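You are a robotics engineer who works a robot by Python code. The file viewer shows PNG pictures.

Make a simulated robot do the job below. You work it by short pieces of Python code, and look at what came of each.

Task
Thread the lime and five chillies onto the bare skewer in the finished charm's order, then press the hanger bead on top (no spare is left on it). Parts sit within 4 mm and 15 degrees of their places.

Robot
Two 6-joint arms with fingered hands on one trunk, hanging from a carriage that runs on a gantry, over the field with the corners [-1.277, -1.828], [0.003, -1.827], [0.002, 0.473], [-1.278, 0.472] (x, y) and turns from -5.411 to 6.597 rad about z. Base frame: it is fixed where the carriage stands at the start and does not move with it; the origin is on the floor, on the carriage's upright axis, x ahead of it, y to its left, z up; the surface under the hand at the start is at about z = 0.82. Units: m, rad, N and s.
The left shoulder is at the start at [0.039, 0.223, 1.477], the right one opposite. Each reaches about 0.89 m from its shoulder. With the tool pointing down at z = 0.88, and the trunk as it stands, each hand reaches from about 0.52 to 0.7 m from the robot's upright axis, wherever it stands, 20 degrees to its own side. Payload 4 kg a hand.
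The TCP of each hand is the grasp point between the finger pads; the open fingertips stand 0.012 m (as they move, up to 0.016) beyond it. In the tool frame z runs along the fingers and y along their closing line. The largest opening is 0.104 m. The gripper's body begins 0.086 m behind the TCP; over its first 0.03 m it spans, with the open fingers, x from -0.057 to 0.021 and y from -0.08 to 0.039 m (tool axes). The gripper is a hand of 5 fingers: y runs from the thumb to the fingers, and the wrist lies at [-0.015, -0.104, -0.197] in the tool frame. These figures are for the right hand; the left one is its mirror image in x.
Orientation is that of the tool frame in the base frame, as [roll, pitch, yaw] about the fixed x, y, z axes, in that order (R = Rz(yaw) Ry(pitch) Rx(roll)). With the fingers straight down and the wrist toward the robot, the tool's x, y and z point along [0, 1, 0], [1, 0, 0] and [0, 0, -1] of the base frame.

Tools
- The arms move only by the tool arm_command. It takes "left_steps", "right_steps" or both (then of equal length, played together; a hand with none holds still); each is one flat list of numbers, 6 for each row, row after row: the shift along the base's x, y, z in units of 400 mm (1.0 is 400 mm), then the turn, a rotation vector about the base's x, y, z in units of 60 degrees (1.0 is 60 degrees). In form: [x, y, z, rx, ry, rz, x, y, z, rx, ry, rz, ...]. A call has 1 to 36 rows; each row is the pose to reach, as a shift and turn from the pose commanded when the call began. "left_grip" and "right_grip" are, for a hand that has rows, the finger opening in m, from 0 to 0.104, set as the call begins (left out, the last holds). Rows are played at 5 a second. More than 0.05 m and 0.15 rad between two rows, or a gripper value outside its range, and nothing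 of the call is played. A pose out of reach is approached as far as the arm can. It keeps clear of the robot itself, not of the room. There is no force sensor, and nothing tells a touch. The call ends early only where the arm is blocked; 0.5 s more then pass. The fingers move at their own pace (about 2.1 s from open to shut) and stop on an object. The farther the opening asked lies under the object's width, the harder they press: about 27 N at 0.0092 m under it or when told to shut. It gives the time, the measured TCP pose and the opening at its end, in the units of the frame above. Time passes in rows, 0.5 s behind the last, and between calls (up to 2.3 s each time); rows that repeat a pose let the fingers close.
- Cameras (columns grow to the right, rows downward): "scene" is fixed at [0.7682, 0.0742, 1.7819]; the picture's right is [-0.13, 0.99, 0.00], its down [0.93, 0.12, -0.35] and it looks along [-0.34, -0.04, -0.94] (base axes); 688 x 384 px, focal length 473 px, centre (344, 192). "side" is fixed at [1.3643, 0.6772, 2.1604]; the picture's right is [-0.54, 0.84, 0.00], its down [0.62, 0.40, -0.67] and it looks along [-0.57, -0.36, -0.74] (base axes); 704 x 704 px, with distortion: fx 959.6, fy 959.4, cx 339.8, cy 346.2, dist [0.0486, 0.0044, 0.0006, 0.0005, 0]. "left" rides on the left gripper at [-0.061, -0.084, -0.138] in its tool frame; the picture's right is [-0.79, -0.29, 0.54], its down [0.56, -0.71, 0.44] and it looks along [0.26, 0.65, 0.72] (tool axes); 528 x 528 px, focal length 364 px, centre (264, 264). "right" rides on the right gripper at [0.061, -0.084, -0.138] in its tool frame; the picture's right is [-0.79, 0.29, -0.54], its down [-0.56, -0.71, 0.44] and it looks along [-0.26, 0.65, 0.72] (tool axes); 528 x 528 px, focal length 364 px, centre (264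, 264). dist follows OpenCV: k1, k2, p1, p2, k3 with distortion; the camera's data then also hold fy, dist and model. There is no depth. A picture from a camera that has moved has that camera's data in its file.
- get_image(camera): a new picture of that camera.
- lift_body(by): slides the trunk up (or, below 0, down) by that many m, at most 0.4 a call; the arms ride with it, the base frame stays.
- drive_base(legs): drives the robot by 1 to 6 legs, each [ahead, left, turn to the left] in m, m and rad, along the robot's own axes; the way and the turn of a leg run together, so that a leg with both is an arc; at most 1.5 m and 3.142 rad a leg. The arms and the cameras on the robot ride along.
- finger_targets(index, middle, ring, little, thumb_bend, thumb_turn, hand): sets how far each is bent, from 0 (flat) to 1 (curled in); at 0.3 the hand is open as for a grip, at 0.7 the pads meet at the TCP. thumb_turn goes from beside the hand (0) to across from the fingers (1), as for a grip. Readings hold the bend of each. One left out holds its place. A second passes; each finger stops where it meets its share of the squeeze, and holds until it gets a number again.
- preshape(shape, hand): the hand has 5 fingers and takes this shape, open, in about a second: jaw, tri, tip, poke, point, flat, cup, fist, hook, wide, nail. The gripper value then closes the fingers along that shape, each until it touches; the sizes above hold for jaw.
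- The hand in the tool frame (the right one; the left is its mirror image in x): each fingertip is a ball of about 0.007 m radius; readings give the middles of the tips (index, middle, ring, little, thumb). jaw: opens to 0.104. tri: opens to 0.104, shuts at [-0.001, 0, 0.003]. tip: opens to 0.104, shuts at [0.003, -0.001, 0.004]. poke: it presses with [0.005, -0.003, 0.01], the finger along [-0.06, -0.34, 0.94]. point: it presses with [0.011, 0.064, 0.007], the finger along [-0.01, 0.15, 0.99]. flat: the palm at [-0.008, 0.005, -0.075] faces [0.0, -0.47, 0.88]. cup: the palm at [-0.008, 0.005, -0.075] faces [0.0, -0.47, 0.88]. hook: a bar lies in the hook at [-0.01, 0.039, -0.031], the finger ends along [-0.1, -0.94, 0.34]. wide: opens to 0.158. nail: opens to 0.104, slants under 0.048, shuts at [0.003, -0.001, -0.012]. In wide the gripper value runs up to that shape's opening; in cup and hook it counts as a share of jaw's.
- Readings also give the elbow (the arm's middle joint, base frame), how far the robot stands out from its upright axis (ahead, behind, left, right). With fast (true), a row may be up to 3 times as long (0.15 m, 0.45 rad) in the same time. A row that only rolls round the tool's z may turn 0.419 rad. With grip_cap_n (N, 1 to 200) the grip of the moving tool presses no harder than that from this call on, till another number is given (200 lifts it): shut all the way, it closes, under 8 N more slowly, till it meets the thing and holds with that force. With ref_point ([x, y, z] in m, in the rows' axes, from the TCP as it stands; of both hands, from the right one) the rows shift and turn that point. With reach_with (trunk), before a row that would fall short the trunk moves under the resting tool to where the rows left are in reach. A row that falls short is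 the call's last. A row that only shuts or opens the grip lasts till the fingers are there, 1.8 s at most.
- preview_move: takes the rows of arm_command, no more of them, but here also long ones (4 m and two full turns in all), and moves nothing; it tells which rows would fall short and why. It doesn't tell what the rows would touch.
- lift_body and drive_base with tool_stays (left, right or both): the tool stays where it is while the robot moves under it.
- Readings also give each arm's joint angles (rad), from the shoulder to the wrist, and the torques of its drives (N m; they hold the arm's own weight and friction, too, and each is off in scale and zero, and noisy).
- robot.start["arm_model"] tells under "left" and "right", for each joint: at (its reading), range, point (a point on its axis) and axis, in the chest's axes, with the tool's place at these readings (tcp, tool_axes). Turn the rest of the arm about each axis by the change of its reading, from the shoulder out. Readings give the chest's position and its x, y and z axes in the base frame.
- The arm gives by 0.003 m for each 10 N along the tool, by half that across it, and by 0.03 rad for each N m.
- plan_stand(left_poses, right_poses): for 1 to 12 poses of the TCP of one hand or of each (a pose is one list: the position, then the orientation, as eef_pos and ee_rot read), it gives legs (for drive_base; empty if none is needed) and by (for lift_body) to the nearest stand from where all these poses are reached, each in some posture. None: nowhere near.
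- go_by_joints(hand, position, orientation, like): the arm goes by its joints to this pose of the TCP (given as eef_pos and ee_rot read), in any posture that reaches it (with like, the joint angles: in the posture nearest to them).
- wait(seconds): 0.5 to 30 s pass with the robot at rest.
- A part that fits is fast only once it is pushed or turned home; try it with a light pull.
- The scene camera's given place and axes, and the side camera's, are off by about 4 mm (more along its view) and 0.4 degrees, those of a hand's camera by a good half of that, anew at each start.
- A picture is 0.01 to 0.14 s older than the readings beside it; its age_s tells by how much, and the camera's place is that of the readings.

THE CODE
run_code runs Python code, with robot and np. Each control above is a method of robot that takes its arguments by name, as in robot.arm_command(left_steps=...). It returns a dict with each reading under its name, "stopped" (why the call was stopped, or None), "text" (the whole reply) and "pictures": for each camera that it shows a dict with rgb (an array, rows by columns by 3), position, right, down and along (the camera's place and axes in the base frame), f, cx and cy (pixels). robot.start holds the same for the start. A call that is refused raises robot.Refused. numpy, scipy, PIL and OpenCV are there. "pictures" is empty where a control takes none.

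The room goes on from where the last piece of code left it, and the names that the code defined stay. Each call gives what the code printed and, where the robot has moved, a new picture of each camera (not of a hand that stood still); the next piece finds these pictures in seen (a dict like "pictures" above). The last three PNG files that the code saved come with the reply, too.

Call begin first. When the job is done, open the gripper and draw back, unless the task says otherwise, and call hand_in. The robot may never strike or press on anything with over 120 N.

Request:
begin()

```text
The code runs in /workdir/runs/start0.
t: 0.0
left_eef_pos: [0.5435, 0.3027, 1.1173]
left_ee_rot: [-3.142, -0.001, 1.573]
left_width: 0.1036
left_shape: jaw
left_bend: [0.3, 0.3, 0.3, 0.3, 0.3, 0.98]
left_fingertips: [[-0.0114, 0.0585, 0.0031], [0.0094, 0.0588, 0.0036], [0.0313, 0.0585, 0.0], [0.055, 0.0551, -0.0176], [-0.0002, -0.0586, 0.0021]]
left_joint angles: [0.298, 0.115, 0.0, 1.888, 0.108, -1.538, 0.037]
left_joint torques: [12.29, 2.65, -0.05, 6.83, -0.63, 0.48, 0.07]
left_elbow: [0.1683, 0.2642, 1.1573]
right_eef_pos: [0.6193, -0.1902, 1.1456]
right_ee_rot: [3.141, 0.0, 1.571]
right_width: 0.1035
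right_shape: jaw
right_bend: [0.3, 0.3, 0.3, 0.3, 0.3, 0.98]
right_fingertips: [[0.0111, 0.0585, 0.0031], [-0.0101, 0.0588, 0.0041], [-0.0312, 0.0591, 0.0], [-0.0553, 0.055, -0.0178], [-0.0002, -0.0592, 0.0022]]
right_joint angles: [0.541, -0.22, 0.0, 1.587, -0.22, -1.482, -0.003]
right_joint torques: [15.59, -3.14, 1.25, 7.2, -0.52, 0.77, -0.04]
right_elbow: [0.2383, -0.1498, 1.2052]
trunk travel left (down, up): [-0.65, 0.15]
robot x, y, heading: [-0.0007, -0.0025, -0.001]
stands out: [0.697, 0.094, 0.365, 0.289]
chest position: [-0.0004, 0.0012, 1.4777]
chest axes: [[1.0, 0.0, 0.0], [0.0, 1.0, 0.0], [0.0, 0.0, 1.0]]
at 0 s; pictures: scene, right, left, side
```

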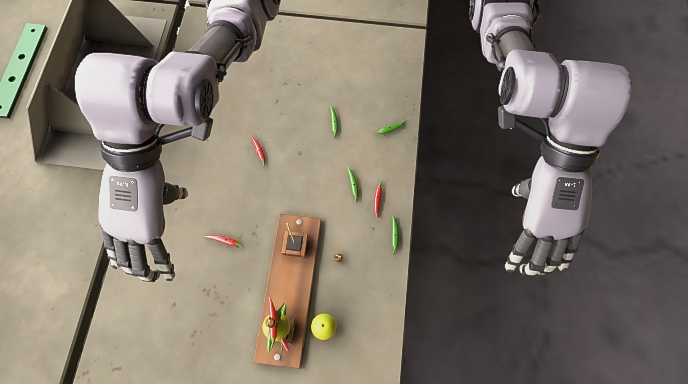

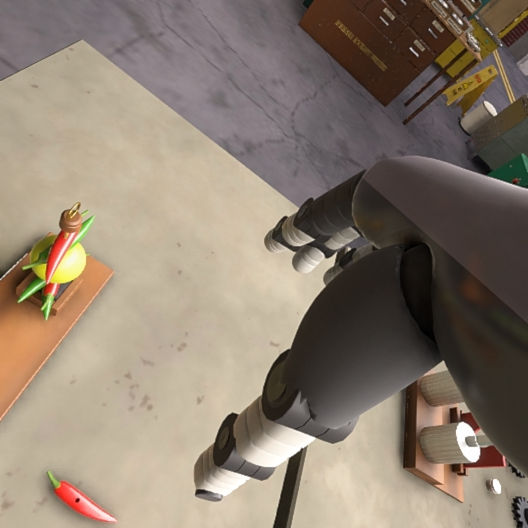

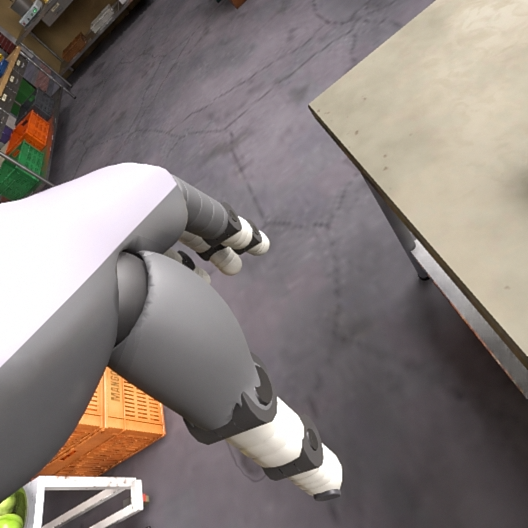

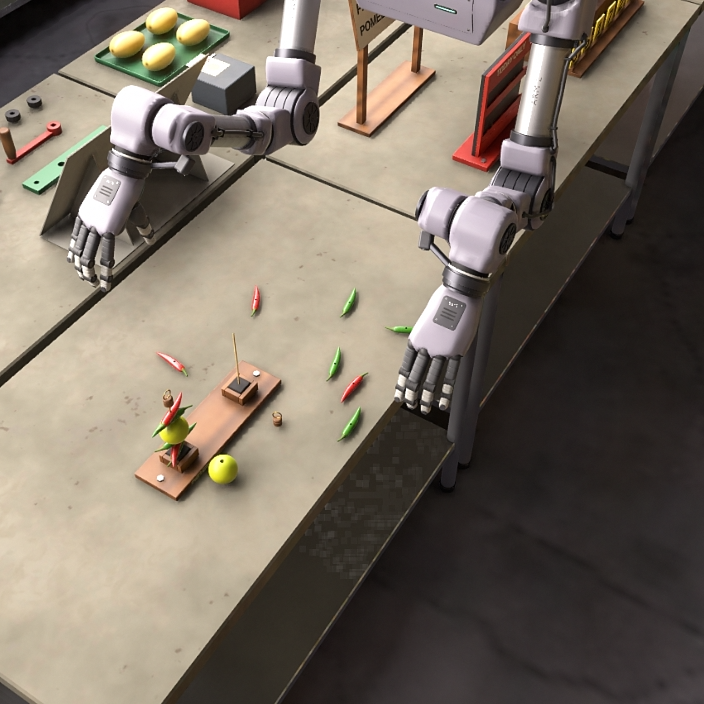

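```python
import numpy as np, cv2, os, json
from PIL import Image
print(robot.start.keys())
print(robot.start['arm_model'])
P=robot.start['pictures']
for k,v in P.items():
    print(k,{a:b for a,b in v.items() if a!='rgb'})
def crop(pic,box,s,name):
    im=pic['rgb'] if isinstance(pic,dict) else pic
    x0,y0,x1,y1=box
    c=cv2.resize(np.ascontiguousarray(im[y0:y1,x0:x1]),None,fx=s,fy=s,interpolation=cv2.INTER_CUBIC)
    Image.fromarray(c).save(name)
crop(P['side'],(120,320,300,510),5,'a.png')
crop(P['scene'],(190,90,430,380),4,'b.png')
crop(P['right'],(0,180,140,340),6,'c.png')
print(os.getcwd(),os.listdir('.'))
```

```text
dict_keys(['stopped', 'text', 't', 'left_eef_pos', 'left_ee_rot', 'left_width', 'left_shape', 'left_bend', 'left_fingertips', 'left_joint angles', 'left_joint torques', 'left_elbow', 'right_eef_pos', 'right_ee_rot', 'right_width', 'right_shape', 'right_bend', 'right_fingertips', 'right_joint angles', 'right_joint torques', 'right_elbow', 'trunk travel left (down, up)', 'robot x, y, heading', 'stands out', 'chest position', 'chest axes', 'pictures', 'arm_model'])
{'left': {'at': [0.29793, 0.11554, 0.0, 1.88792, 0.10821, -1.53764, 0.03735], 'range': [[-1.15192, 2.96706], [-0.40143, 2.56563], [0.0, 0.0], [0.03491, 2.51327], [-2.86234, 2.86234], [-2.00713, 2.00713], [-3.00197, 3.00197]], 'point': [[0.04, 0.1524, 0.0], [0.04, 0.223, 0.0], [0.0701, 0.2349, -0.098], [0.1693, 0.2627, -0.3179], [0.2675, 0.2624, -0.2856], [0.4409, 0.3174, -0.1635], [0.474, 0.3174, -0.2074]], 'axis': [[0.0, -1.0, 0.0], [0.956, 0.0, 0.2935], [0.0, 0.0, 0.0], [0.0339, -0.9933, -0.1103], [-0.8174, 0.036, -0.575], [-0.0285, -0.9994, -0.0221], [-0.6022, -0.0005, 0.7984]], 'slides': [False, False, False, False, False, False, False], 'tcp': [0.5455, 0.3025, -0.3606], 'tool_axes': [[-0.0014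, 1.0, -0.0005], [1.0, 0.0014, 0.0005], [0.0005, -0.0005, -1.0]]}, 'right': {'at': [0.54105, -0.22044, 0.0, 1.58633, -0.22009, -1.48109, -0.00332], 'range': [[-1.15192, 2.96706], [-0.40143, 2.56563], [0.0, 0.0], [0.03491, 2.51327], [-2.86234, 2.86234], [-2.00713, 2.00713], [-3.00197, 3.00197]], 'point': [[0.04, -0.1523, 0.0], [0.04, -0.223, 0.0], [0.0919, -0.2004, -0.0863], [0.2389, -0.1477, -0.2722], [0.3384, -0.1414, -0.2451], [0.5166, -0.2047, -0.1344], [0.5497, -0.2047, -0.1783]], 'axis': [[0.0, -1.0, 0.0], [-0.8572, 0.0, -0.515], [0.0, 0.0, 0.0], [0.1126, -0.9758, -0.1875], [0.8493, -0.0034, 0.5279], [-0.0027, -1.0, -0.0021], [0.6018, 0.0, -0.7986]], 'slides': [False, False, False, False, False, False, False], 'tcp': [0.6211, -0.1897, -0.3316], 'tool_axes': [[0.0001, 1.0, 0.0001], [1.0, -0.0001, 0.0], [0.0, 0.0001, -1.0]]}}
scene {'position': array([0.7682, 0.0742, 1.7819]), 'right': array([-0.127 ,  0.9919,  0.    ]), 'down': array([ 0.9305,  0.1191, -0.3463]), 'along': array([-0.3435, -0.044 , -0.9381]), 'f': 473.0, 'cx': 344.0, 'cy': 192.0, 'age_s': 0.047}
right {'position': array([ 0.5358, -0.1276,  1.2812]), 'right': array([ 0.2899, -0.789 ,  0.5417]), 'down': array([-0.706 , -0.5584, -0.4356]), 'along': array([ 0.6462, -0.2561, -0.7189]), 'f': 364.5, 'cx': 264.0, 'cy': 264.0, 'age_s': 0.04}
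left {'position': array([0.4614, 0.2413, 1.2534]), 'right': array([-0.2873, -0.7887, -0.5435]), 'down': array([-0.706 ,  0.5579, -0.4363]), 'along': array([ 0.6473,  0.2584, -0.7171]), 'f': 364.5, 'cx': 264.0, 'cy': 264.0, 'age_s': 0.045}
side {'position': array([1.3643, 0.6772, 2.1604]), 'right': array([-0.5402,  0.8415,  0.    ]), 'down': array([ 0.6233,  0.4001, -0.6718]), 'along': array([-0.5654, -0.3629, -0.7407]), 'f': 959.6, 'cx': 339.8, 'cy': 346.2, 'fy': 959.4, 'dist': array([0.0486, 0.0044, 0.0006, 0.0005, 0.    ]), 'model': 'radial', 'age_s': 0.021}
/workdir/runs/start0 ['now.json', '.link', '.new', 'a.png', '.mark', 'c.png', '.shown', 'printed.txt', 'pics', 'b.png']
at 0 s; pictures: a.png, b.png, c.png
```

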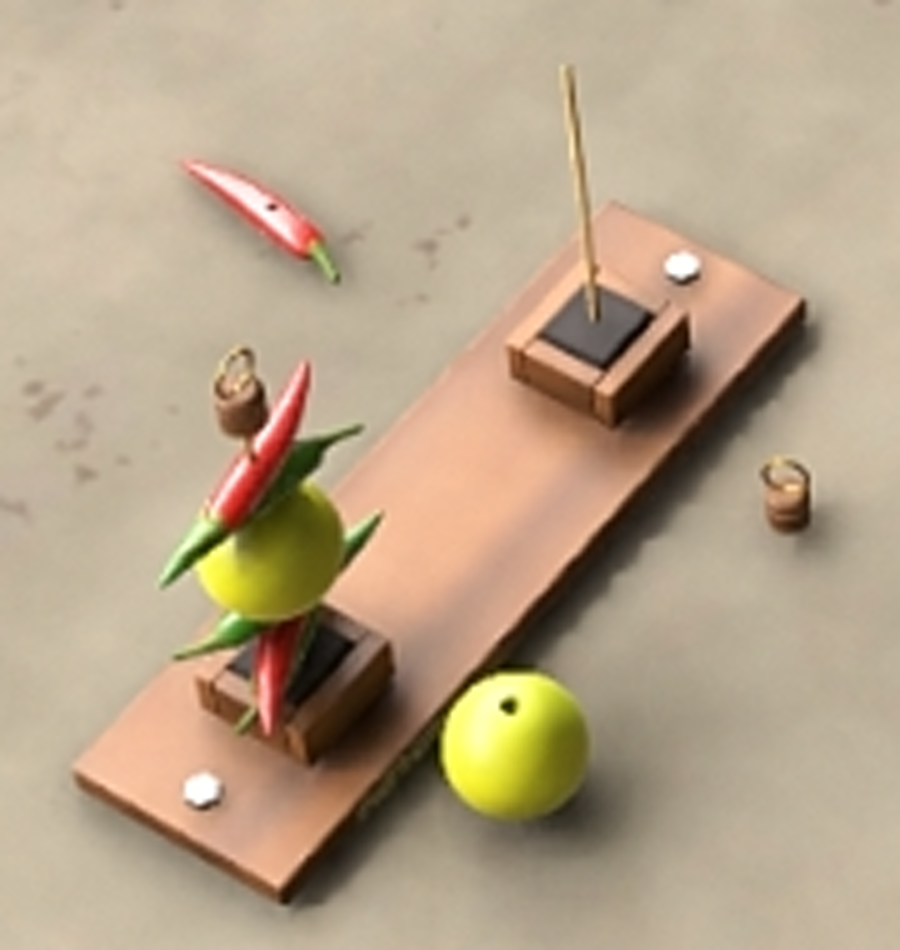

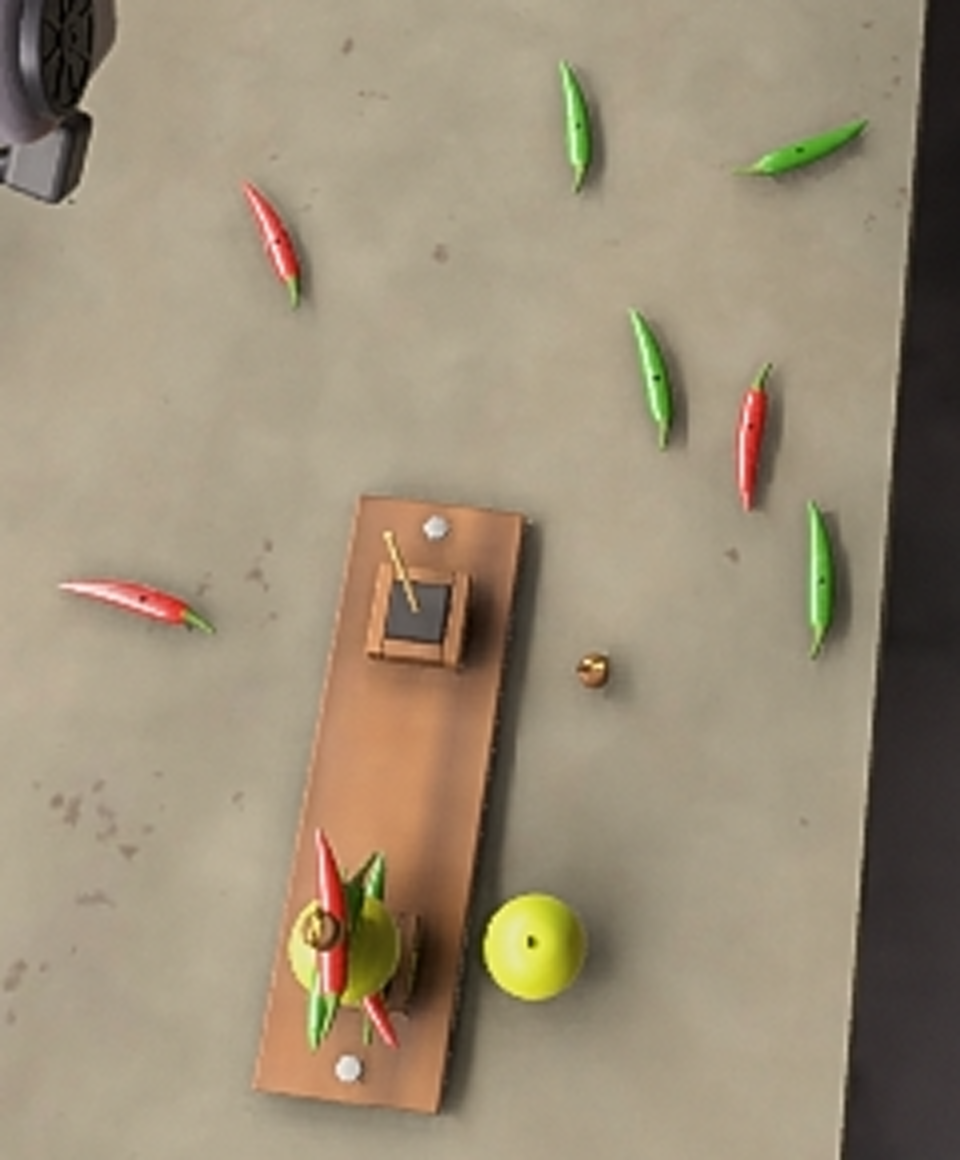

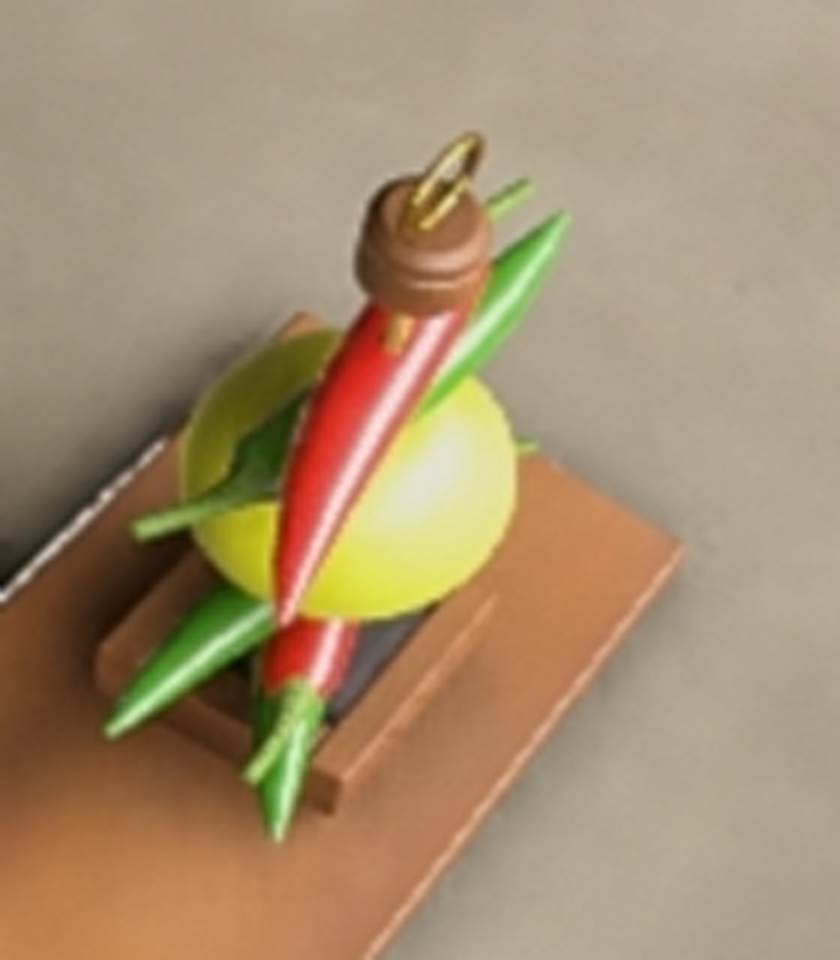

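```python
import time
from scipy.spatial.transform import Rotation as Rot
from scipy.optimize import least_squares
np.set_printoptions(precision=4,suppress=True,linewidth=160)
def camR(c): return np.array([c['right'],c['down'],c['along']],float)
def ray(c,uv):
    f=c['f'];fy=c.get('fy',f)
    if 'dist' in c and c['dist'] is not None:
        K=np.array([[f,0,c['cx']],[0,fy,c['cy']],[0,0,1]])
        x,y=cv2.undistortPoints(np.array([[uv]],float),K,np.array(c['dist']))[0,0]
    else: x,y=(uv[0]-c['cx'])/f,(uv[1]-c['cy'])/fy
    d=camR(c).T@np.array([x,y,1.]);return np.array(c['position'],float),d/np.linalg.norm(d)
def proj(c,p):
    p=np.atleast_2d(np.array(p,float));q=(p-c['position'])@camR(c).T
    x=q[:,0]/q[:,2];y=q[:,1]/q[:,2]
    if 'dist' in c and c['dist'] is not None:
        k1,k2,p1,p2,k3=c['dist'];r2=x*x+y*y;m=1+k1*r2+k2*r2**2+k3*r2**3
        x,y=x*m+2*p1*x*y+p2*(r2+2*x*x),y*m+p1*(r2+2*y*y)+2*p2*x*y
    o=np.stack([c['f']*x+c['cx'],c.get('fy',c['f'])*y+c['cy']],1)
    return o[0] if len(o)==1 else o
def onz(c,uv,z):
    o,d=ray(c,uv);return o+d*(z-o[2])/d[2]
def tri(*obs):
    A=np.zeros((3,3));b=np.zeros(3);rs=[ray(c,uv) for c,uv in obs]
    for o,d in rs:
        M=np.eye(3)-np.outer(d,d);A+=M;b+=M@o
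    p=np.linalg.solve(A,b)
    return p,np.array([np.linalg.norm(np.cross(p-o,d)) for o,d in rs])
S0=P['scene'];D0=P['side'];R0=P['right']
def cs(u,v): return (190+(u+.5)/4-.5,90+(v+.5)/4-.5)
def cd(u,v): return (120+(u+.5)/5-.5,320+(v+.5)/5-.5)
for n,a,b in [('tip',(388,534),(567,66)),('base',(416,609),(595,320)),('limehole',(532,941),(509,706)),('red1',(143,598),(271,207)),('bolt1',(436,526),(682,266)),('bolt2',(349,1068),(202,790)),('beadtop',(592,668),(787,485)),('mbead',(321,930),(238,392))]:
    print(n,*tri((S0,cs(*a)),(D0,cd(*b))))
for n,a in [('redA',(143,598)),('redB',(277,241)),('redC',(751,426)),('g1',(577,126)),('g2',(799,150)),('g3',(656,378)),('g4',(821,580))]:
    print(n,onz(S0,cs(*a),0.832))
```

```text
tip [ 0.5528 -0.0522  1.0059] [0.0001 0.0001]
base [ 0.5526 -0.0535  0.8751] [0.0002 0.0002]
limehole [0.7025 0.0254 0.882 ] [0.0009 0.0009]
red1 [ 0.5606 -0.1939  0.8563] [0.0011 0.0011]
bolt1 [ 0.504  -0.053   0.8565] [0.0001 0.0001]
bolt2 [ 0.7678 -0.0526  0.8533] [0.0015 0.0015]
beadtop [0.5664 0.0361 0.8581] [0.0007 0.0007]
mbead [ 0.7187 -0.0517  1.0086] [0.0016 0.0016]
redA [ 0.5544 -0.2001  0.832 ]
redB [ 0.3457 -0.1699  0.832 ]
redC [0.4206 0.1015 0.832 ]
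g1 [ 0.2535 -0.0148  0.832 ]
g2 [0.2527 0.1113 0.832 ]
g3 [0.3998 0.0479 0.832 ]
g4 [0.5004 0.1461 0.832 ]
at 0 s; pictures: none, as the robot has not moved
```

```python
AM=robot.start['arm_model']
ST={k:v for k,v in robot.start.items() if k not in('pictures','arm_model')}
def upd(r):
    global ST
    for k,v in r.items():
        if k not in('pictures',): ST[k]=v
    if r.get('stopped'): print('STOPPED:',r['stopped'])
    return r
def tcp(h,s=None):
    s=s or ST
    return np.array(s[h+'_eef_pos'],float),Rot.from_euler('xyz',s[h+'_ee_rot']).as_matrix()
def fk(h,q,allp=False):
    m=AM[h];R=np.eye(3);t=np.zeros(3);pts=[]
    for i in range(7):
        a=np.array(m['axis'][i]);p=np.array(m['point'][i]);pts.append(R@p+t)
        if np.linalg.norm(a)<.5: continue
        Ri=Rot.from_rotvec(a/np.linalg.norm(a)*(q[i]-m['at'][i])).as_matrix()
        t=t+R@(p-Ri@p);R=R@Ri
    T=R@np.array(m['tcp'])+t;RR=R@np.array(m['tool_axes']).T
    return (T,RR,np.array(pts)) if allp else (T,RR)
def Rz(a): return Rot.from_euler('z',a).as_matrix()
def Rx(a): return Rot.from_euler('x',a).as_matrix()
def Ry(a): return Rot.from_euler('y',a).as_matrix()
def rv(R): return Rot.from_matrix(R).as_rotvec()
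IDX=[0,1,3,4,5,6]
def ik(h,p,R,chest=None,head=None,q0=None):
    chest=np.array(ST['chest position'] if chest is None else chest);head=ST['robot x, y, heading'][2] if head is None else head
    C=Rz(head);pc=C.T@(np.array(p)-chest);Rc=C.T@R
    rg=np.array(AM[h]['range'])[IDX];q0=np.array(ST[h+'_joint angles'] if q0 is None else q0)
    def f(x):
        q=np.zeros(7);q[IDX]=x;T,RR=fk(h,q);return np.r_[T-pc,0.2*rv(RR@Rc.T)]
    s=least_squares(f,np.clip(q0[IDX],rg[:,0]+1e-3,rg[:,1]-1e-3),bounds=(rg[:,0],rg[:,1]),max_nfev=60)
    q=np.zeros(7);q[IDX]=s.x
    return q,np.linalg.norm(s.fun),np.min(np.minimum(s.x-rg[:,0],rg[:,1]-s.x))
for h in('left','right'):
    T,RR=fk(h,ST[h+'_joint angles']);print(T+ST['chest position'],tcp(h)[0],rv(RR@tcp(h)[1].T))
print(ST)
RD=np.array([[0,1,0],[1,0,0],[0,0,-1.]]).T
CAM0={}
for h in('left','right'):
    p,R=tcp(h);c=P[h];CAM0[h]=(R.T@(c['position']-p),camR(c)@R);print(CAM0[h])
```

```text
[0.5451 0.3035 1.1171] [0.5435 0.3027 1.1173] [-0.0016  0.0001 -0.0011]
[ 0.6206 -0.1888  1.1462] [ 0.6193 -0.1902  1.1456] [ 0.0001  0.0009 -0.0009]
{'stopped': None, 'text': 't: 0.0\nleft_eef_pos: [0.5435, 0.3027, 1.1173]\nleft_ee_rot: [-3.142, -0.001, 1.573]\nleft_width: 0.1036\nleft_shape: jaw\nleft_bend: [0.3, 0.3, 0.3, 0.3, 0.3, 0.98]\nleft_fingertips: [[-0.0114, 0.0585, 0.0031], [0.0094, 0.0588, 0.0036], [0.0313, 0.0585, 0.0], [0.055, 0.0551, -0.0176], [-0.0002, -0.0586, 0.0021]]\nleft_joint angles: [0.298, 0.115, 0.0, 1.888, 0.108, -1.538, 0.037]\nleft_joint torques: [12.29, 2.65, -0.05, 6.83, -0.63, 0.48, 0.07]\nleft_elbow: [0.1683, 0.2642, 1.1573]\nright_eef_pos: [0.6193, -0.1902, 1.1456]\nright_ee_rot: [3.141, 0.0, 1.571]\nright_width: 0.1035\nright_shape: jaw\nright_bend: [0.3, 0.3, 0.3, 0.3, 0.3, 0.98]\nright_fingertips: [[0.0111, 0.0585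, 0.0031], [-0.0101, 0.0588, 0.0041], [-0.0312, 0.0591, 0.0], [-0.0553, 0.055, -0.0178], [-0.0002, -0.0592, 0.0022]]\nright_joint angles: [0.541, -0.22, 0.0, 1.587, -0.22, -1.482, -0.003]\nright_joint torques: [15.59, -3.14, 1.25, 7.2, -0.52, 0.77, -0.04]\nright_elbow: [0.2383, -0.1498, 1.2052]\ntrunk travel left (down, up): [-0.65, 0.15]\nrobot x, y, heading: [-0.0007, -0.0025, -0.001]\nstands out: [0.697, 0.094, 0.365, 0.289]\nchest position: [-0.0004, 0.0012, 1.4777]\nchest axes: [[1.0, 0.0, 0.0], [0.0, 1.0, 0.0], [0.0, 0.0, 1.0]]', 't': 0.0, 'left_eef_pos': [0.5435, 0.3027, 1.1173], 'left_ee_rot': [-3.142, -0.001, 1.573], 'left_width': 0.1036, 'left_shape': 'jaw', 'left_bend': [0.3, 0.3, 0.3, 0.3, 0.3, 0.98], 'left_fingertips': [[-0.0114, 0.0585, 0.0031], [0.0094, 0.0588, 0.0036], [0.0313, 0.0585, 0.0], [0.055, 0.0551, -0.0176], [-0.0002, -0.0586, 0.0021]], 'left_joint angles': [0.298, 0.115, 0.0, 1.888, 0.108, -1.538, 0.037], 'left_joint torques': [12.29, 2.65, -0.05, 6.83, -0.63, 0.48, 0.07], 'left_elbow': [0.1683, 0.2642, 1.1573], 'right_eef_pos': [0.6193, -0.1902, 1.1456], 'right_ee_rot': [3.141, 0.0, 1.571], 'right_width': 0.1035, 'right_shape': 'jaw', 'right_bend': [0.3, 0.3, 0.3, 0.3, 0.3, 0.98], 'right_fingertips': [[0.0111, 0.0585, 0.0031], [-0.0101, 0.0588, 0.0041], [-0.0312, 0.0591, 0.0], [-0.0553, 0.055, -0.0178], [-0.0002, -0.0592, 0.0022]], 'right_joint angles': [0.541, -0.22, 0.0, 1.587, -0.22, -1.482, -0.003], 'right_joint torques': [15.59, -3.14, 1.25, 7.2, -0.52, 0.77, -0.04], 'right_elbow': [0.2383, -0.1498, 1.2052], 'trunk travel left (down, up)': [-0.65, 0.15], 'robot x, y, heading': [-0.0007, -0.0025, -0.001], 'stands out': [0.697, 0.094, 0.365, 0.289], 'chest position': [-0.0004, 0.0012, 1.4777], 'chest axes': [[1.0, 0.0, 0.0], [0.0, 1.0, 0.0],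 [0.0, 0.0, 1.0]]}
(array([-0.0611, -0.0822, -0.1362]), array([[-0.7886, -0.2893,  0.5426],
       [ 0.559 , -0.7049,  0.4366],
       [ 0.2563,  0.6476,  0.7176]]))
(array([ 0.0626, -0.0834, -0.1356]), array([[-0.7891,  0.2901, -0.5415],
       [-0.5583, -0.7064,  0.4352],
       [-0.2562,  0.6457,  0.7193]]))
at 0 s; pictures: none, as the robot has not moved
```

```python
LOG=[]
def rows_to(p0,R0,p1,R1,step=0.035,rstep=0.11,nmin=1):
    d=p1-p0;w=rv(R1@R0.T)
    n=max(nmin,int(np.ceil(np.linalg.norm(d)/step)),int(np.ceil(np.linalg.norm(w)/rstep)))
    return [np.r_[d*(i/n)/0.4,w*(i/n)/(np.pi/3)] for i in range(1,n+1)]
def flat(rows): return [float(x) for r in rows for x in r]
def move(h,p,R=None,step=0.035,rstep=0.11,grip=None,cap=None,hold=0,nmin=1,verbose=True,**kw):
    p0,R0=tcp(h);R=R0 if R is None else R;p=np.array(p,float)
    rows=rows_to(p0,R0,p,R,step,rstep,nmin);rows+= [rows[-1]]*hold
    assert len(rows)<=36,len(rows)
    a={h+'_steps':flat(rows)};a.update(kw)
    if grip is not None:a[h+'_grip']=float(grip)
    if cap is not None:a['grip_cap_n']=cap
    r=upd(robot.arm_command(**a));p1,R1=tcp(h)
    if verbose: print(h,'at',p1,'err mm',(p1-p)*1e3,'rot err deg',np.degrees(rv(R1@R.T)).round(2),'w',ST[h+'_width'])
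    return r
def preview(h,p,R):
    p0,R0=tcp(h);rows=rows_to(p0,R0,np.array(p,float),R,0.05,0.15)
    return robot.preview_move(**{h+'_steps':flat(rows)})['text']
def viewpose(h,target,R,uv,dist):
    t,Rc=CAM0[h];d=np.array([(uv[0]-264)/364.5,(uv[1]-264)/364.5,1]);d/=np.linalg.norm(d)
    cam=np.array(target)-R@(Rc.T@d)*dist
    return cam-R@t,cam
def TR(yaw,pitch=0,roll=0):
    # yaw about world z, pitch: fingers forward, roll about closing line
    return Rz(np.radians(yaw))@Ry(-np.radians(pitch))@RD@Ry(np.radians(roll))
CH=np.array([0.72,-0.052,0.94])
for yaw,pit in[(40,25),(50,30),(60,30),(30,30),(70,30)]:
    R=TR(yaw,pit);p,cam=viewpose('right',CH,R,(130,250),0.22)
    q,e,m=ik('right',p,R);print(yaw,pit,p,cam,q,round(e,4),round(m,2), fk('right',q,True)[2][[3,5]]+ST['chest position'])
```

```text
40 25 [ 0.7281 -0.1419  0.9716] [ 0.586  -0.1794  1.0592] [ 0.9042  0.0285  0.      0.3515  1.1935 -0.6693 -1.4758] 0.0067 0.32 [[ 0.3287 -0.2315  1.2888]
 [ 0.5942 -0.2636  1.1095]]
50 30 [ 0.7419 -0.1411  0.9669] [ 0.6039 -0.2081  1.0427] [ 0.896   0.056   0.      0.3643  1.3094 -0.7643 -1.6459] 0.0362 0.33 [[ 0.3268 -0.241   1.2867]
 [ 0.592  -0.275   1.1069]]
60 30 [ 0.757  -0.1359  0.9669] [ 0.6328 -0.2259  1.0427] [ 0.9218  0.0506  0.      0.3615  1.256  -0.8394 -1.6836] 0.0633 0.33 [[ 0.3317 -0.2391  1.2941]
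 [ 0.6013 -0.2746  1.1213]]
30 30 [ 0.7101 -0.1432  0.9669] [ 0.5575 -0.159   1.0427] [ 0.6037 -0.0067  0.      0.8272  1.0232 -0.5631 -1.1721] 0.0 0.39 [[ 0.2599 -0.2194  1.2116]
 [ 0.5541 -0.2502  1.0855]]
70 30 [ 0.771  -0.1282  0.9669] [ 0.6643 -0.2384  1.0427] [ 0.9457  0.0397  0.      0.3583  1.2039 -0.9073 -1.7295] 0.0898 0.32 [[ 0.3362 -0.2354  1.3011]
 [ 0.6097 -0.2705  1.1348]]
at 0 s; pictures: none, as the robot has not moved
```

```python
for n,uv in [('sign base a',(340,125)),('sign base b',(370,138)),('sign base c',(436,72)),('red a',(453,158)),('red b',(487,171)),('holder a',(42,236)),('holder b',(110,262)),('holder c',(240,168)),('box',(228,116)),('table edge',(165,700)),('table edge',(520,250))]:
    print(n,onz(D0,uv,0.83))
r=upd(robot.lift_body(by=-0.1,tool_stays='both'));print(r['text'])
```

```text
sign base a [-0.2447 -0.3551  0.83  ]
sign base b [-0.2391 -0.2686  0.83  ]
sign base c [-0.5648 -0.2739  0.83  ]
red a [-0.2756 -0.0701  0.83  ]
red b [-0.2743  0.0165  0.83  ]
holder a [ 0.4228 -0.6627  0.83  ]
holder b [ 0.4064 -0.4913  0.83  ]
holder c [ 0.015  -0.4552  0.83  ]
box [-0.1308 -0.5991  0.83  ]
table edge [1.0407 0.1799 0.83  ]
table edge [-0.0757  0.1926  0.83  ]
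t: 2.2
left_eef_pos: [0.5433, 0.3028, 1.1176]
left_ee_rot: [-3.142, -0.001, 1.573]
left_width: 0.1036
left_shape: jaw
left_bend: [0.3, 0.3, 0.3, 0.3, 0.3, 0.98]
left_fingertips: [[-0.0114, 0.0585, 0.0031], [0.0094, 0.0588, 0.0036], [0.0313, 0.0585, 0.0], [0.055, 0.0551, -0.0176], [-0.0002, -0.0586, 0.0021]]
left_joint angles: [0.475, 0.133, 0.0, 2.0, 0.134, -1.824, 0.058]
left_joint torques: [13.23, 2.81, -0.43, 5.46, -0.52, 0.58, 0.09]
left_elbow: [0.2223, 0.2675, 1.0901]
right_eef_pos: [0.6191, -0.19, 1.1457]
right_ee_rot: [3.141, 0.0, 1.571]
right_width: 0.1035
right_shape: jaw
right_bend: [0.3, 0.3, 0.3, 0.3, 0.3, 0.98]
right_fingertips: [[0.0111, 0.0585, 0.0031], [-0.0101, 0.0588, 0.0041], [-0.0312, 0.0591, 0.0], [-0.0553, 0.055, -0.0178], [-0.0002, -0.0592, 0.0022]]
right_joint angles: [0.707, -0.236, 0.0, 1.663, -0.239, -1.721, -0.021]
right_joint torques: [16.62, -2.72, 0.82, 5.57, -0.34, 0.79, 0.01]
right_elbow: [0.2793, -0.1434, 1.1408]
trunk travel left (down, up): [-0.55, 0.25]
robot x, y, heading: [-0.0007, -0.0025, -0.001]
stands out: [0.697, 0.094, 0.365, 0.29]
chest position: [-0.0005, 0.0006, 1.3775]
chest axes: [[1.0, 0.0, 0.0], [0.0, 1.0, 0.0], [0.0, 0.0, 1.0]]
at 2 s; pictures: scene, side
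```

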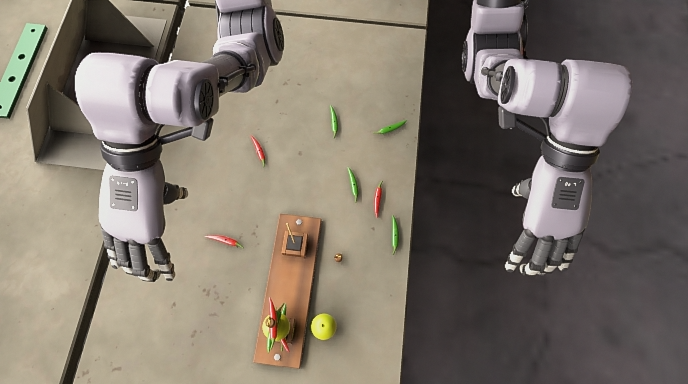

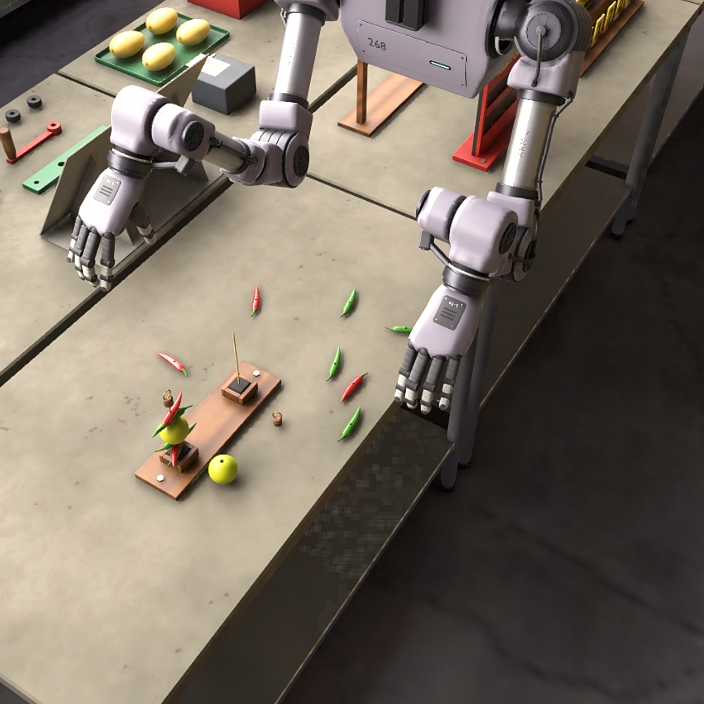

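```python
VIEWS=[]
def snap(h,tag=''):
    r=upd(robot.get_image(camera=h));c=r['pictures'][h];c=dict(c);c['tag']=tag;c['name']=h
    if h in('left','right'): c['tcp']=tcp(h)
    c['st']={k:v for k,v in ST.items() if k!='text'}
    VIEWS.append(c);return c
R=TR(40,40);p,cam=viewpose('right',CH,R,(100,280),0.24)
print(p,cam,ik('right',p,R))
print(preview('right',p,R))
```

```text
[ 0.7185 -0.1562  0.9862] [ 0.5626 -0.2053  1.0365] (array([ 0.5831,  0.0984,  0.    ,  1.1382,  1.1872, -0.8276, -1.1337]), np.float64(2.2488941053508582e-09), np.float64(0.49987045170393135))
every row is in reach
right fingertips at the last pose, as now bent (base frame): [[0.748, -0.118, 1.021], [0.762, -0.133, 1.021], [0.774, -0.151, 1.024], [0.778, -0.178, 1.035], [0.686, -0.184, 0.946]]
at 2 s; pictures: scene, side
```

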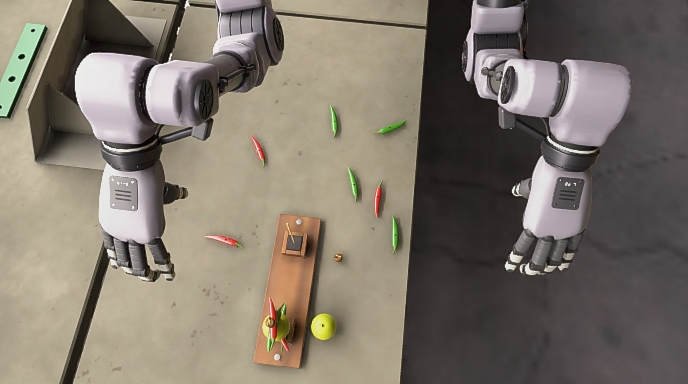

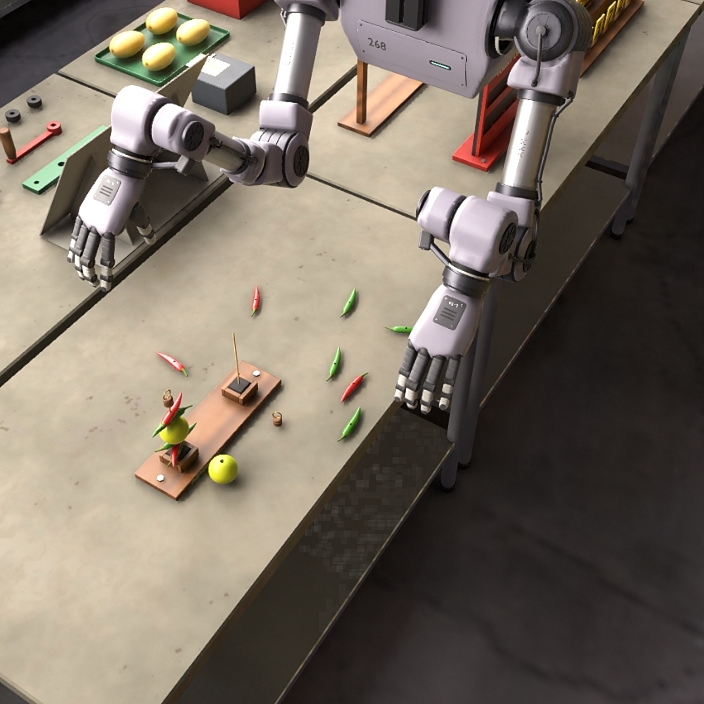

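```python
c=snap('right','start')
move('right',p+[-0.02,-0.02,0.10],R,grip=0.03)
c=snap('right','v1')
move('right',p+[0,-0.01,-0.03],R)
c=snap('right','v2')
crop(c,(0,150,240,420),4,'a.png')
```

```text
right at [ 0.7001 -0.1769  1.0869] err mm [ 1.5588 -0.728   0.7487] rot err deg [ 0.13 -0.07  0.06] w 0.0285
right at [ 0.7178 -0.1643  0.9569] err mm [-0.7412  1.872   0.7487] rot err deg [0.03 0.14 0.  ] w 0.0286
at 6 s; pictures: scene, right, side, a.png
```

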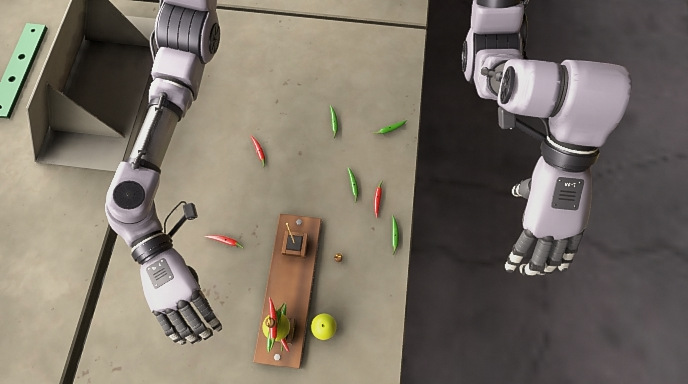

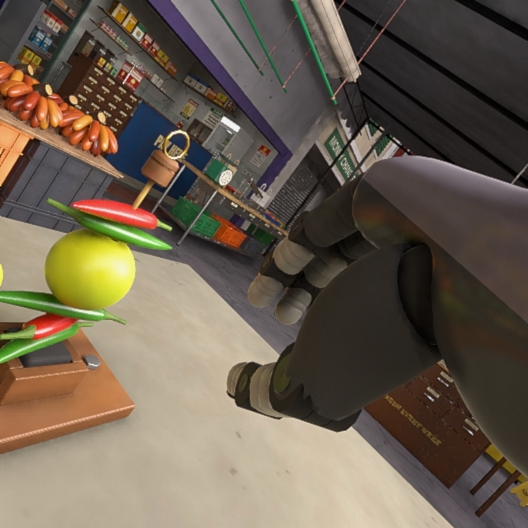

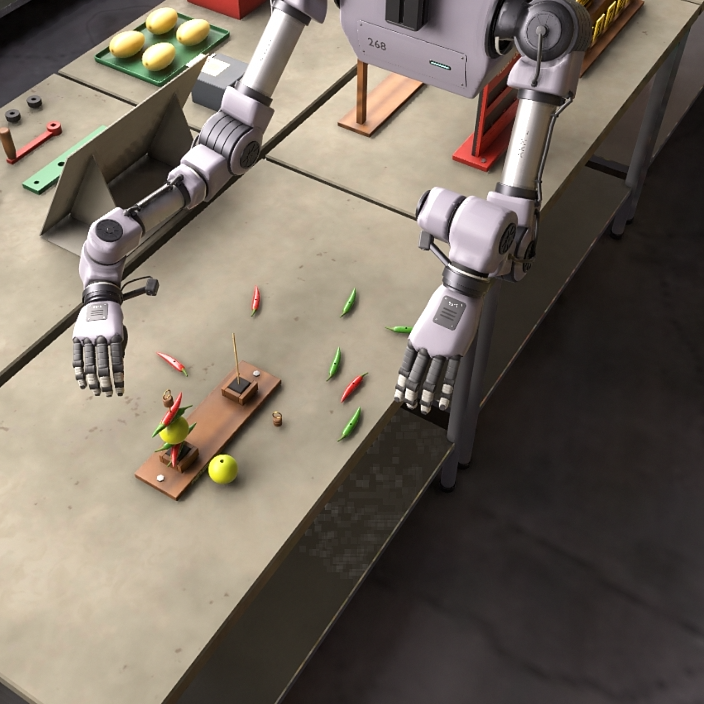

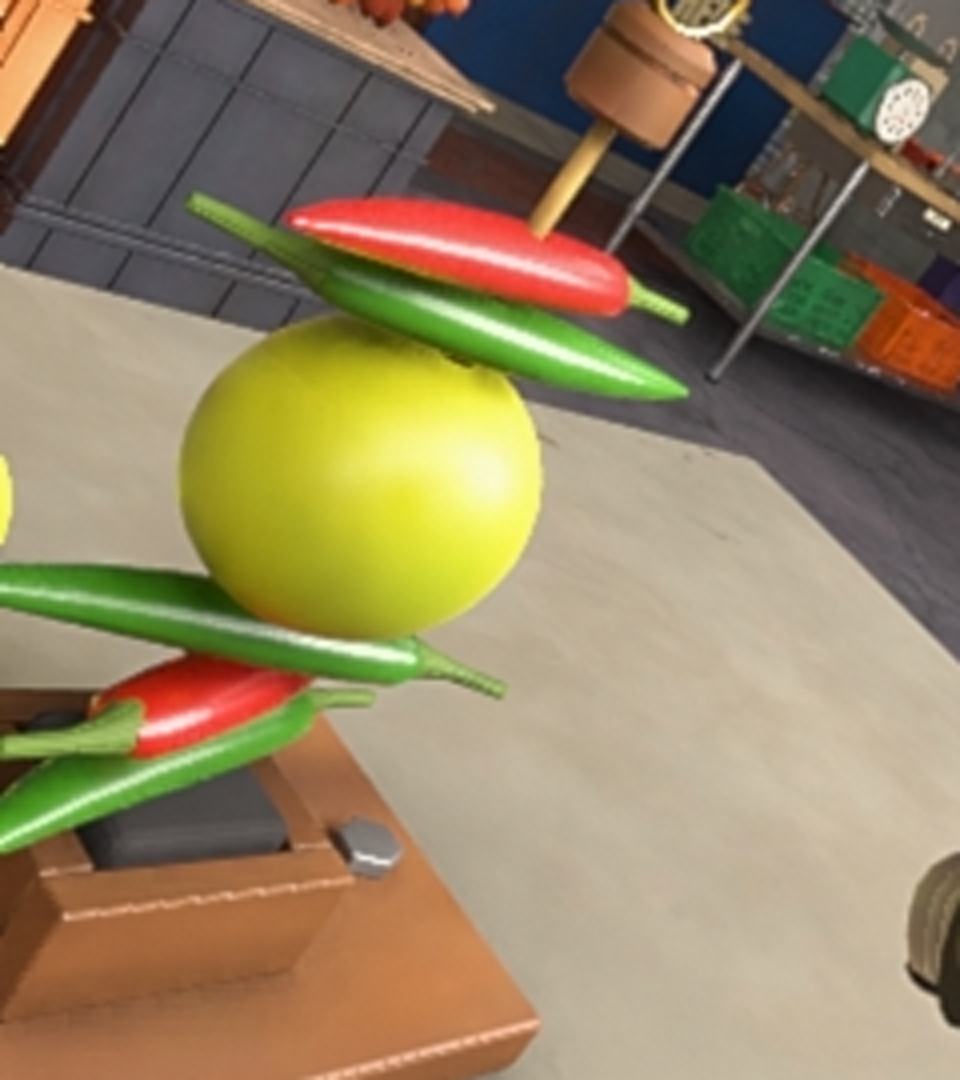

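```python
CMD={h:tcp(h) for h in('left','right')}
def sync(h=None):
    for k in([h] if h else['left','right']): CMD[k]=tcp(k)
def move(h,p=None,R=None,step=0.035,rstep=0.11,grip=None,cap=None,hold=0,nmin=1,verbose=True,**kw):
    p0,R0=CMD[h];R=R0 if R is None else R;p=p0 if p is None else np.array(p,float)
    rows=rows_to(p0,R0,p,R,step,rstep,nmin);rows+= [rows[-1]]*hold
    assert len(rows)<=36,len(rows)
    a={h+'_steps':flat(rows)};a.update(kw)
    if grip is not None:a[h+'_grip']=float(grip)
    if cap is not None:a['grip_cap_n']=cap
    r=upd(robot.arm_command(**a));p1,R1=tcp(h);CMD[h]=(p.copy(),R.copy())
    e=(p1-p)*1e3
    LOG.append((h,p,R,p1,R1,list(ST[h+'_joint angles']),list(ST['chest position'])))
    if verbose or np.linalg.norm(e)>5: print(h,'at',p1,'err mm',e.round(1),'rot err',np.degrees(rv(R1@R.T)).round(2),'w',ST[h+'_width'])
    if r.get('stopped') or np.linalg.norm(e)>8:
        print(r['text'][:400]);sync(h);raise RuntimeError('move fell short')
    return r
def snap(h,tag=''):
    r=upd(robot.get_image(camera=h));c=dict(r['pictures'][h]);c['tag']=tag;c['name']=h
    if h in('left','right'): c['tcp']=tcp(h);c['cmd']=CMD[h]
    c['st']={k:v for k,v in ST.items() if k!='text'}
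    VIEWS.append(c);return c
def sheet(ims,name,cols=2,s=1):
    ims=[cv2.resize(np.ascontiguousarray(i['rgb'] if isinstance(i,dict) else i),None,fx=s,fy=s,interpolation=cv2.INTER_CUBIC) for i in ims]
    H=max(i.shape[0] for i in ims);W=max(i.shape[1] for i in ims);rows=(len(ims)+cols-1)//cols
    o=np.zeros((H*rows,W*cols,3),np.uint8)
    for k,i in enumerate(ims): o[k//cols*H:k//cols*H+i.shape[0],k%cols*W:k%cols*W+i.shape[1]]=i
    Image.fromarray(o).save(name)
SK=np.array([0.553,-0.052,0.94])
cands=[]
for yaw,pit,uv,d in[(60,20,(130,270),0.27),(75,5,(150,330),0.27),(90,0,(150,300),0.28),(30,0,(130,300),0.28),(10,0,(130,300),0.28),(50,40,(120,280),0.22)]:
    R=TR(yaw,pit);p,cam=viewpose('right',SK,R,uv,d);q,e,m=ik('right',p,R);print(yaw,pit,p,cam,q,round(e,4),round(m,2),'elbow',fk('right',q,True)[2][3]+ST['chest position']);cands.append((p,R))
```

```text
60 20 [ 0.5721 -0.1566  1.0157] [ 0.4555 -0.2334  1.1147] [ 0.3902  0.1273  0.      1.7141  0.9422 -1.4731 -0.8346] 0.0 0.53 elbow [ 0.1974 -0.266   1.0734]
75 5 [ 0.5774 -0.0943  1.0474] [ 0.4924 -0.1698  1.1753] [ 0.6303 -0.1405  0.      1.5392  0.5984 -1.8479 -0.9764] 0.0 0.16 elbow [ 0.2649 -0.1741  1.1201]
90 0 [ 0.5984 -0.0977  1.0522] [ 0.5358 -0.1811  1.1879] [ 0.8083 -0.1449  0.      1.2563  0.5843 -1.9324 -1.2199] 0.0 0.07 elbow [ 0.3067 -0.1727  1.1642]
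30 0 [ 0.5474 -0.1211  1.0559] [ 0.4439 -0.1086  1.1916] [ 0.4289 -0.3409  0.      1.8528 -0.0315 -1.7105 -0.4871] 0.0 0.06 elbow [ 0.202  -0.1073  1.0952]
10 0 [ 0.5241 -0.115   1.0559] [ 0.4311 -0.0678  1.1916] [ 0.3641 -0.4014  0.      1.9145 -0.2081 -1.6637 -0.2496] 0.0227 0.0 elbow [ 0.1807 -0.0879  1.0923]
50 40 [ 0.5721 -0.1365  0.9731] [ 0.4271 -0.2119  1.0234] [ 0.18    0.1546  0.      1.6873  1.2304 -0.9927 -1.0393] 0.0 0.56 elbow [ 0.1303 -0.2753  1.0484]
at 6 s; pictures: none, as the robot has not moved
```

```python
vs=[]
for i in[5,0,1]:
    p,R=cands[i]
    if i==1: p=p+[0,-0.015,0.005]
    move('right',p,R);vs.append(snap('right','sk%d'%i))
sheet(vs,'a.png',3)
c=vs[0];print(proj(c,[[0.553,-0.052,1.0],[0.553,-0.052,0.875]]))
crop(c,(0,130,240,400),4,'b.png')
```

```text
right at [ 0.5715 -0.1378  0.9723] err mm [-0.6 -1.3 -0.8] rot err [-0.37 -0.21 -0.2 ] w 0.0286
right at [ 0.5716 -0.158   1.0132] err mm [-0.5 -1.4 -2.5] rot err [-0.02  0.01 -0.17] w 0.0286
right at [ 0.5772 -0.1101  1.0503] err mm [-0.2 -0.8 -2.1] rot err [-0.3  -0.1   0.24] w 0.0286
[[179.338  190.4019]
 [ 56.46   363.2386]]
at 9 s; pictures: scene, right, side, a.png, b.png
```

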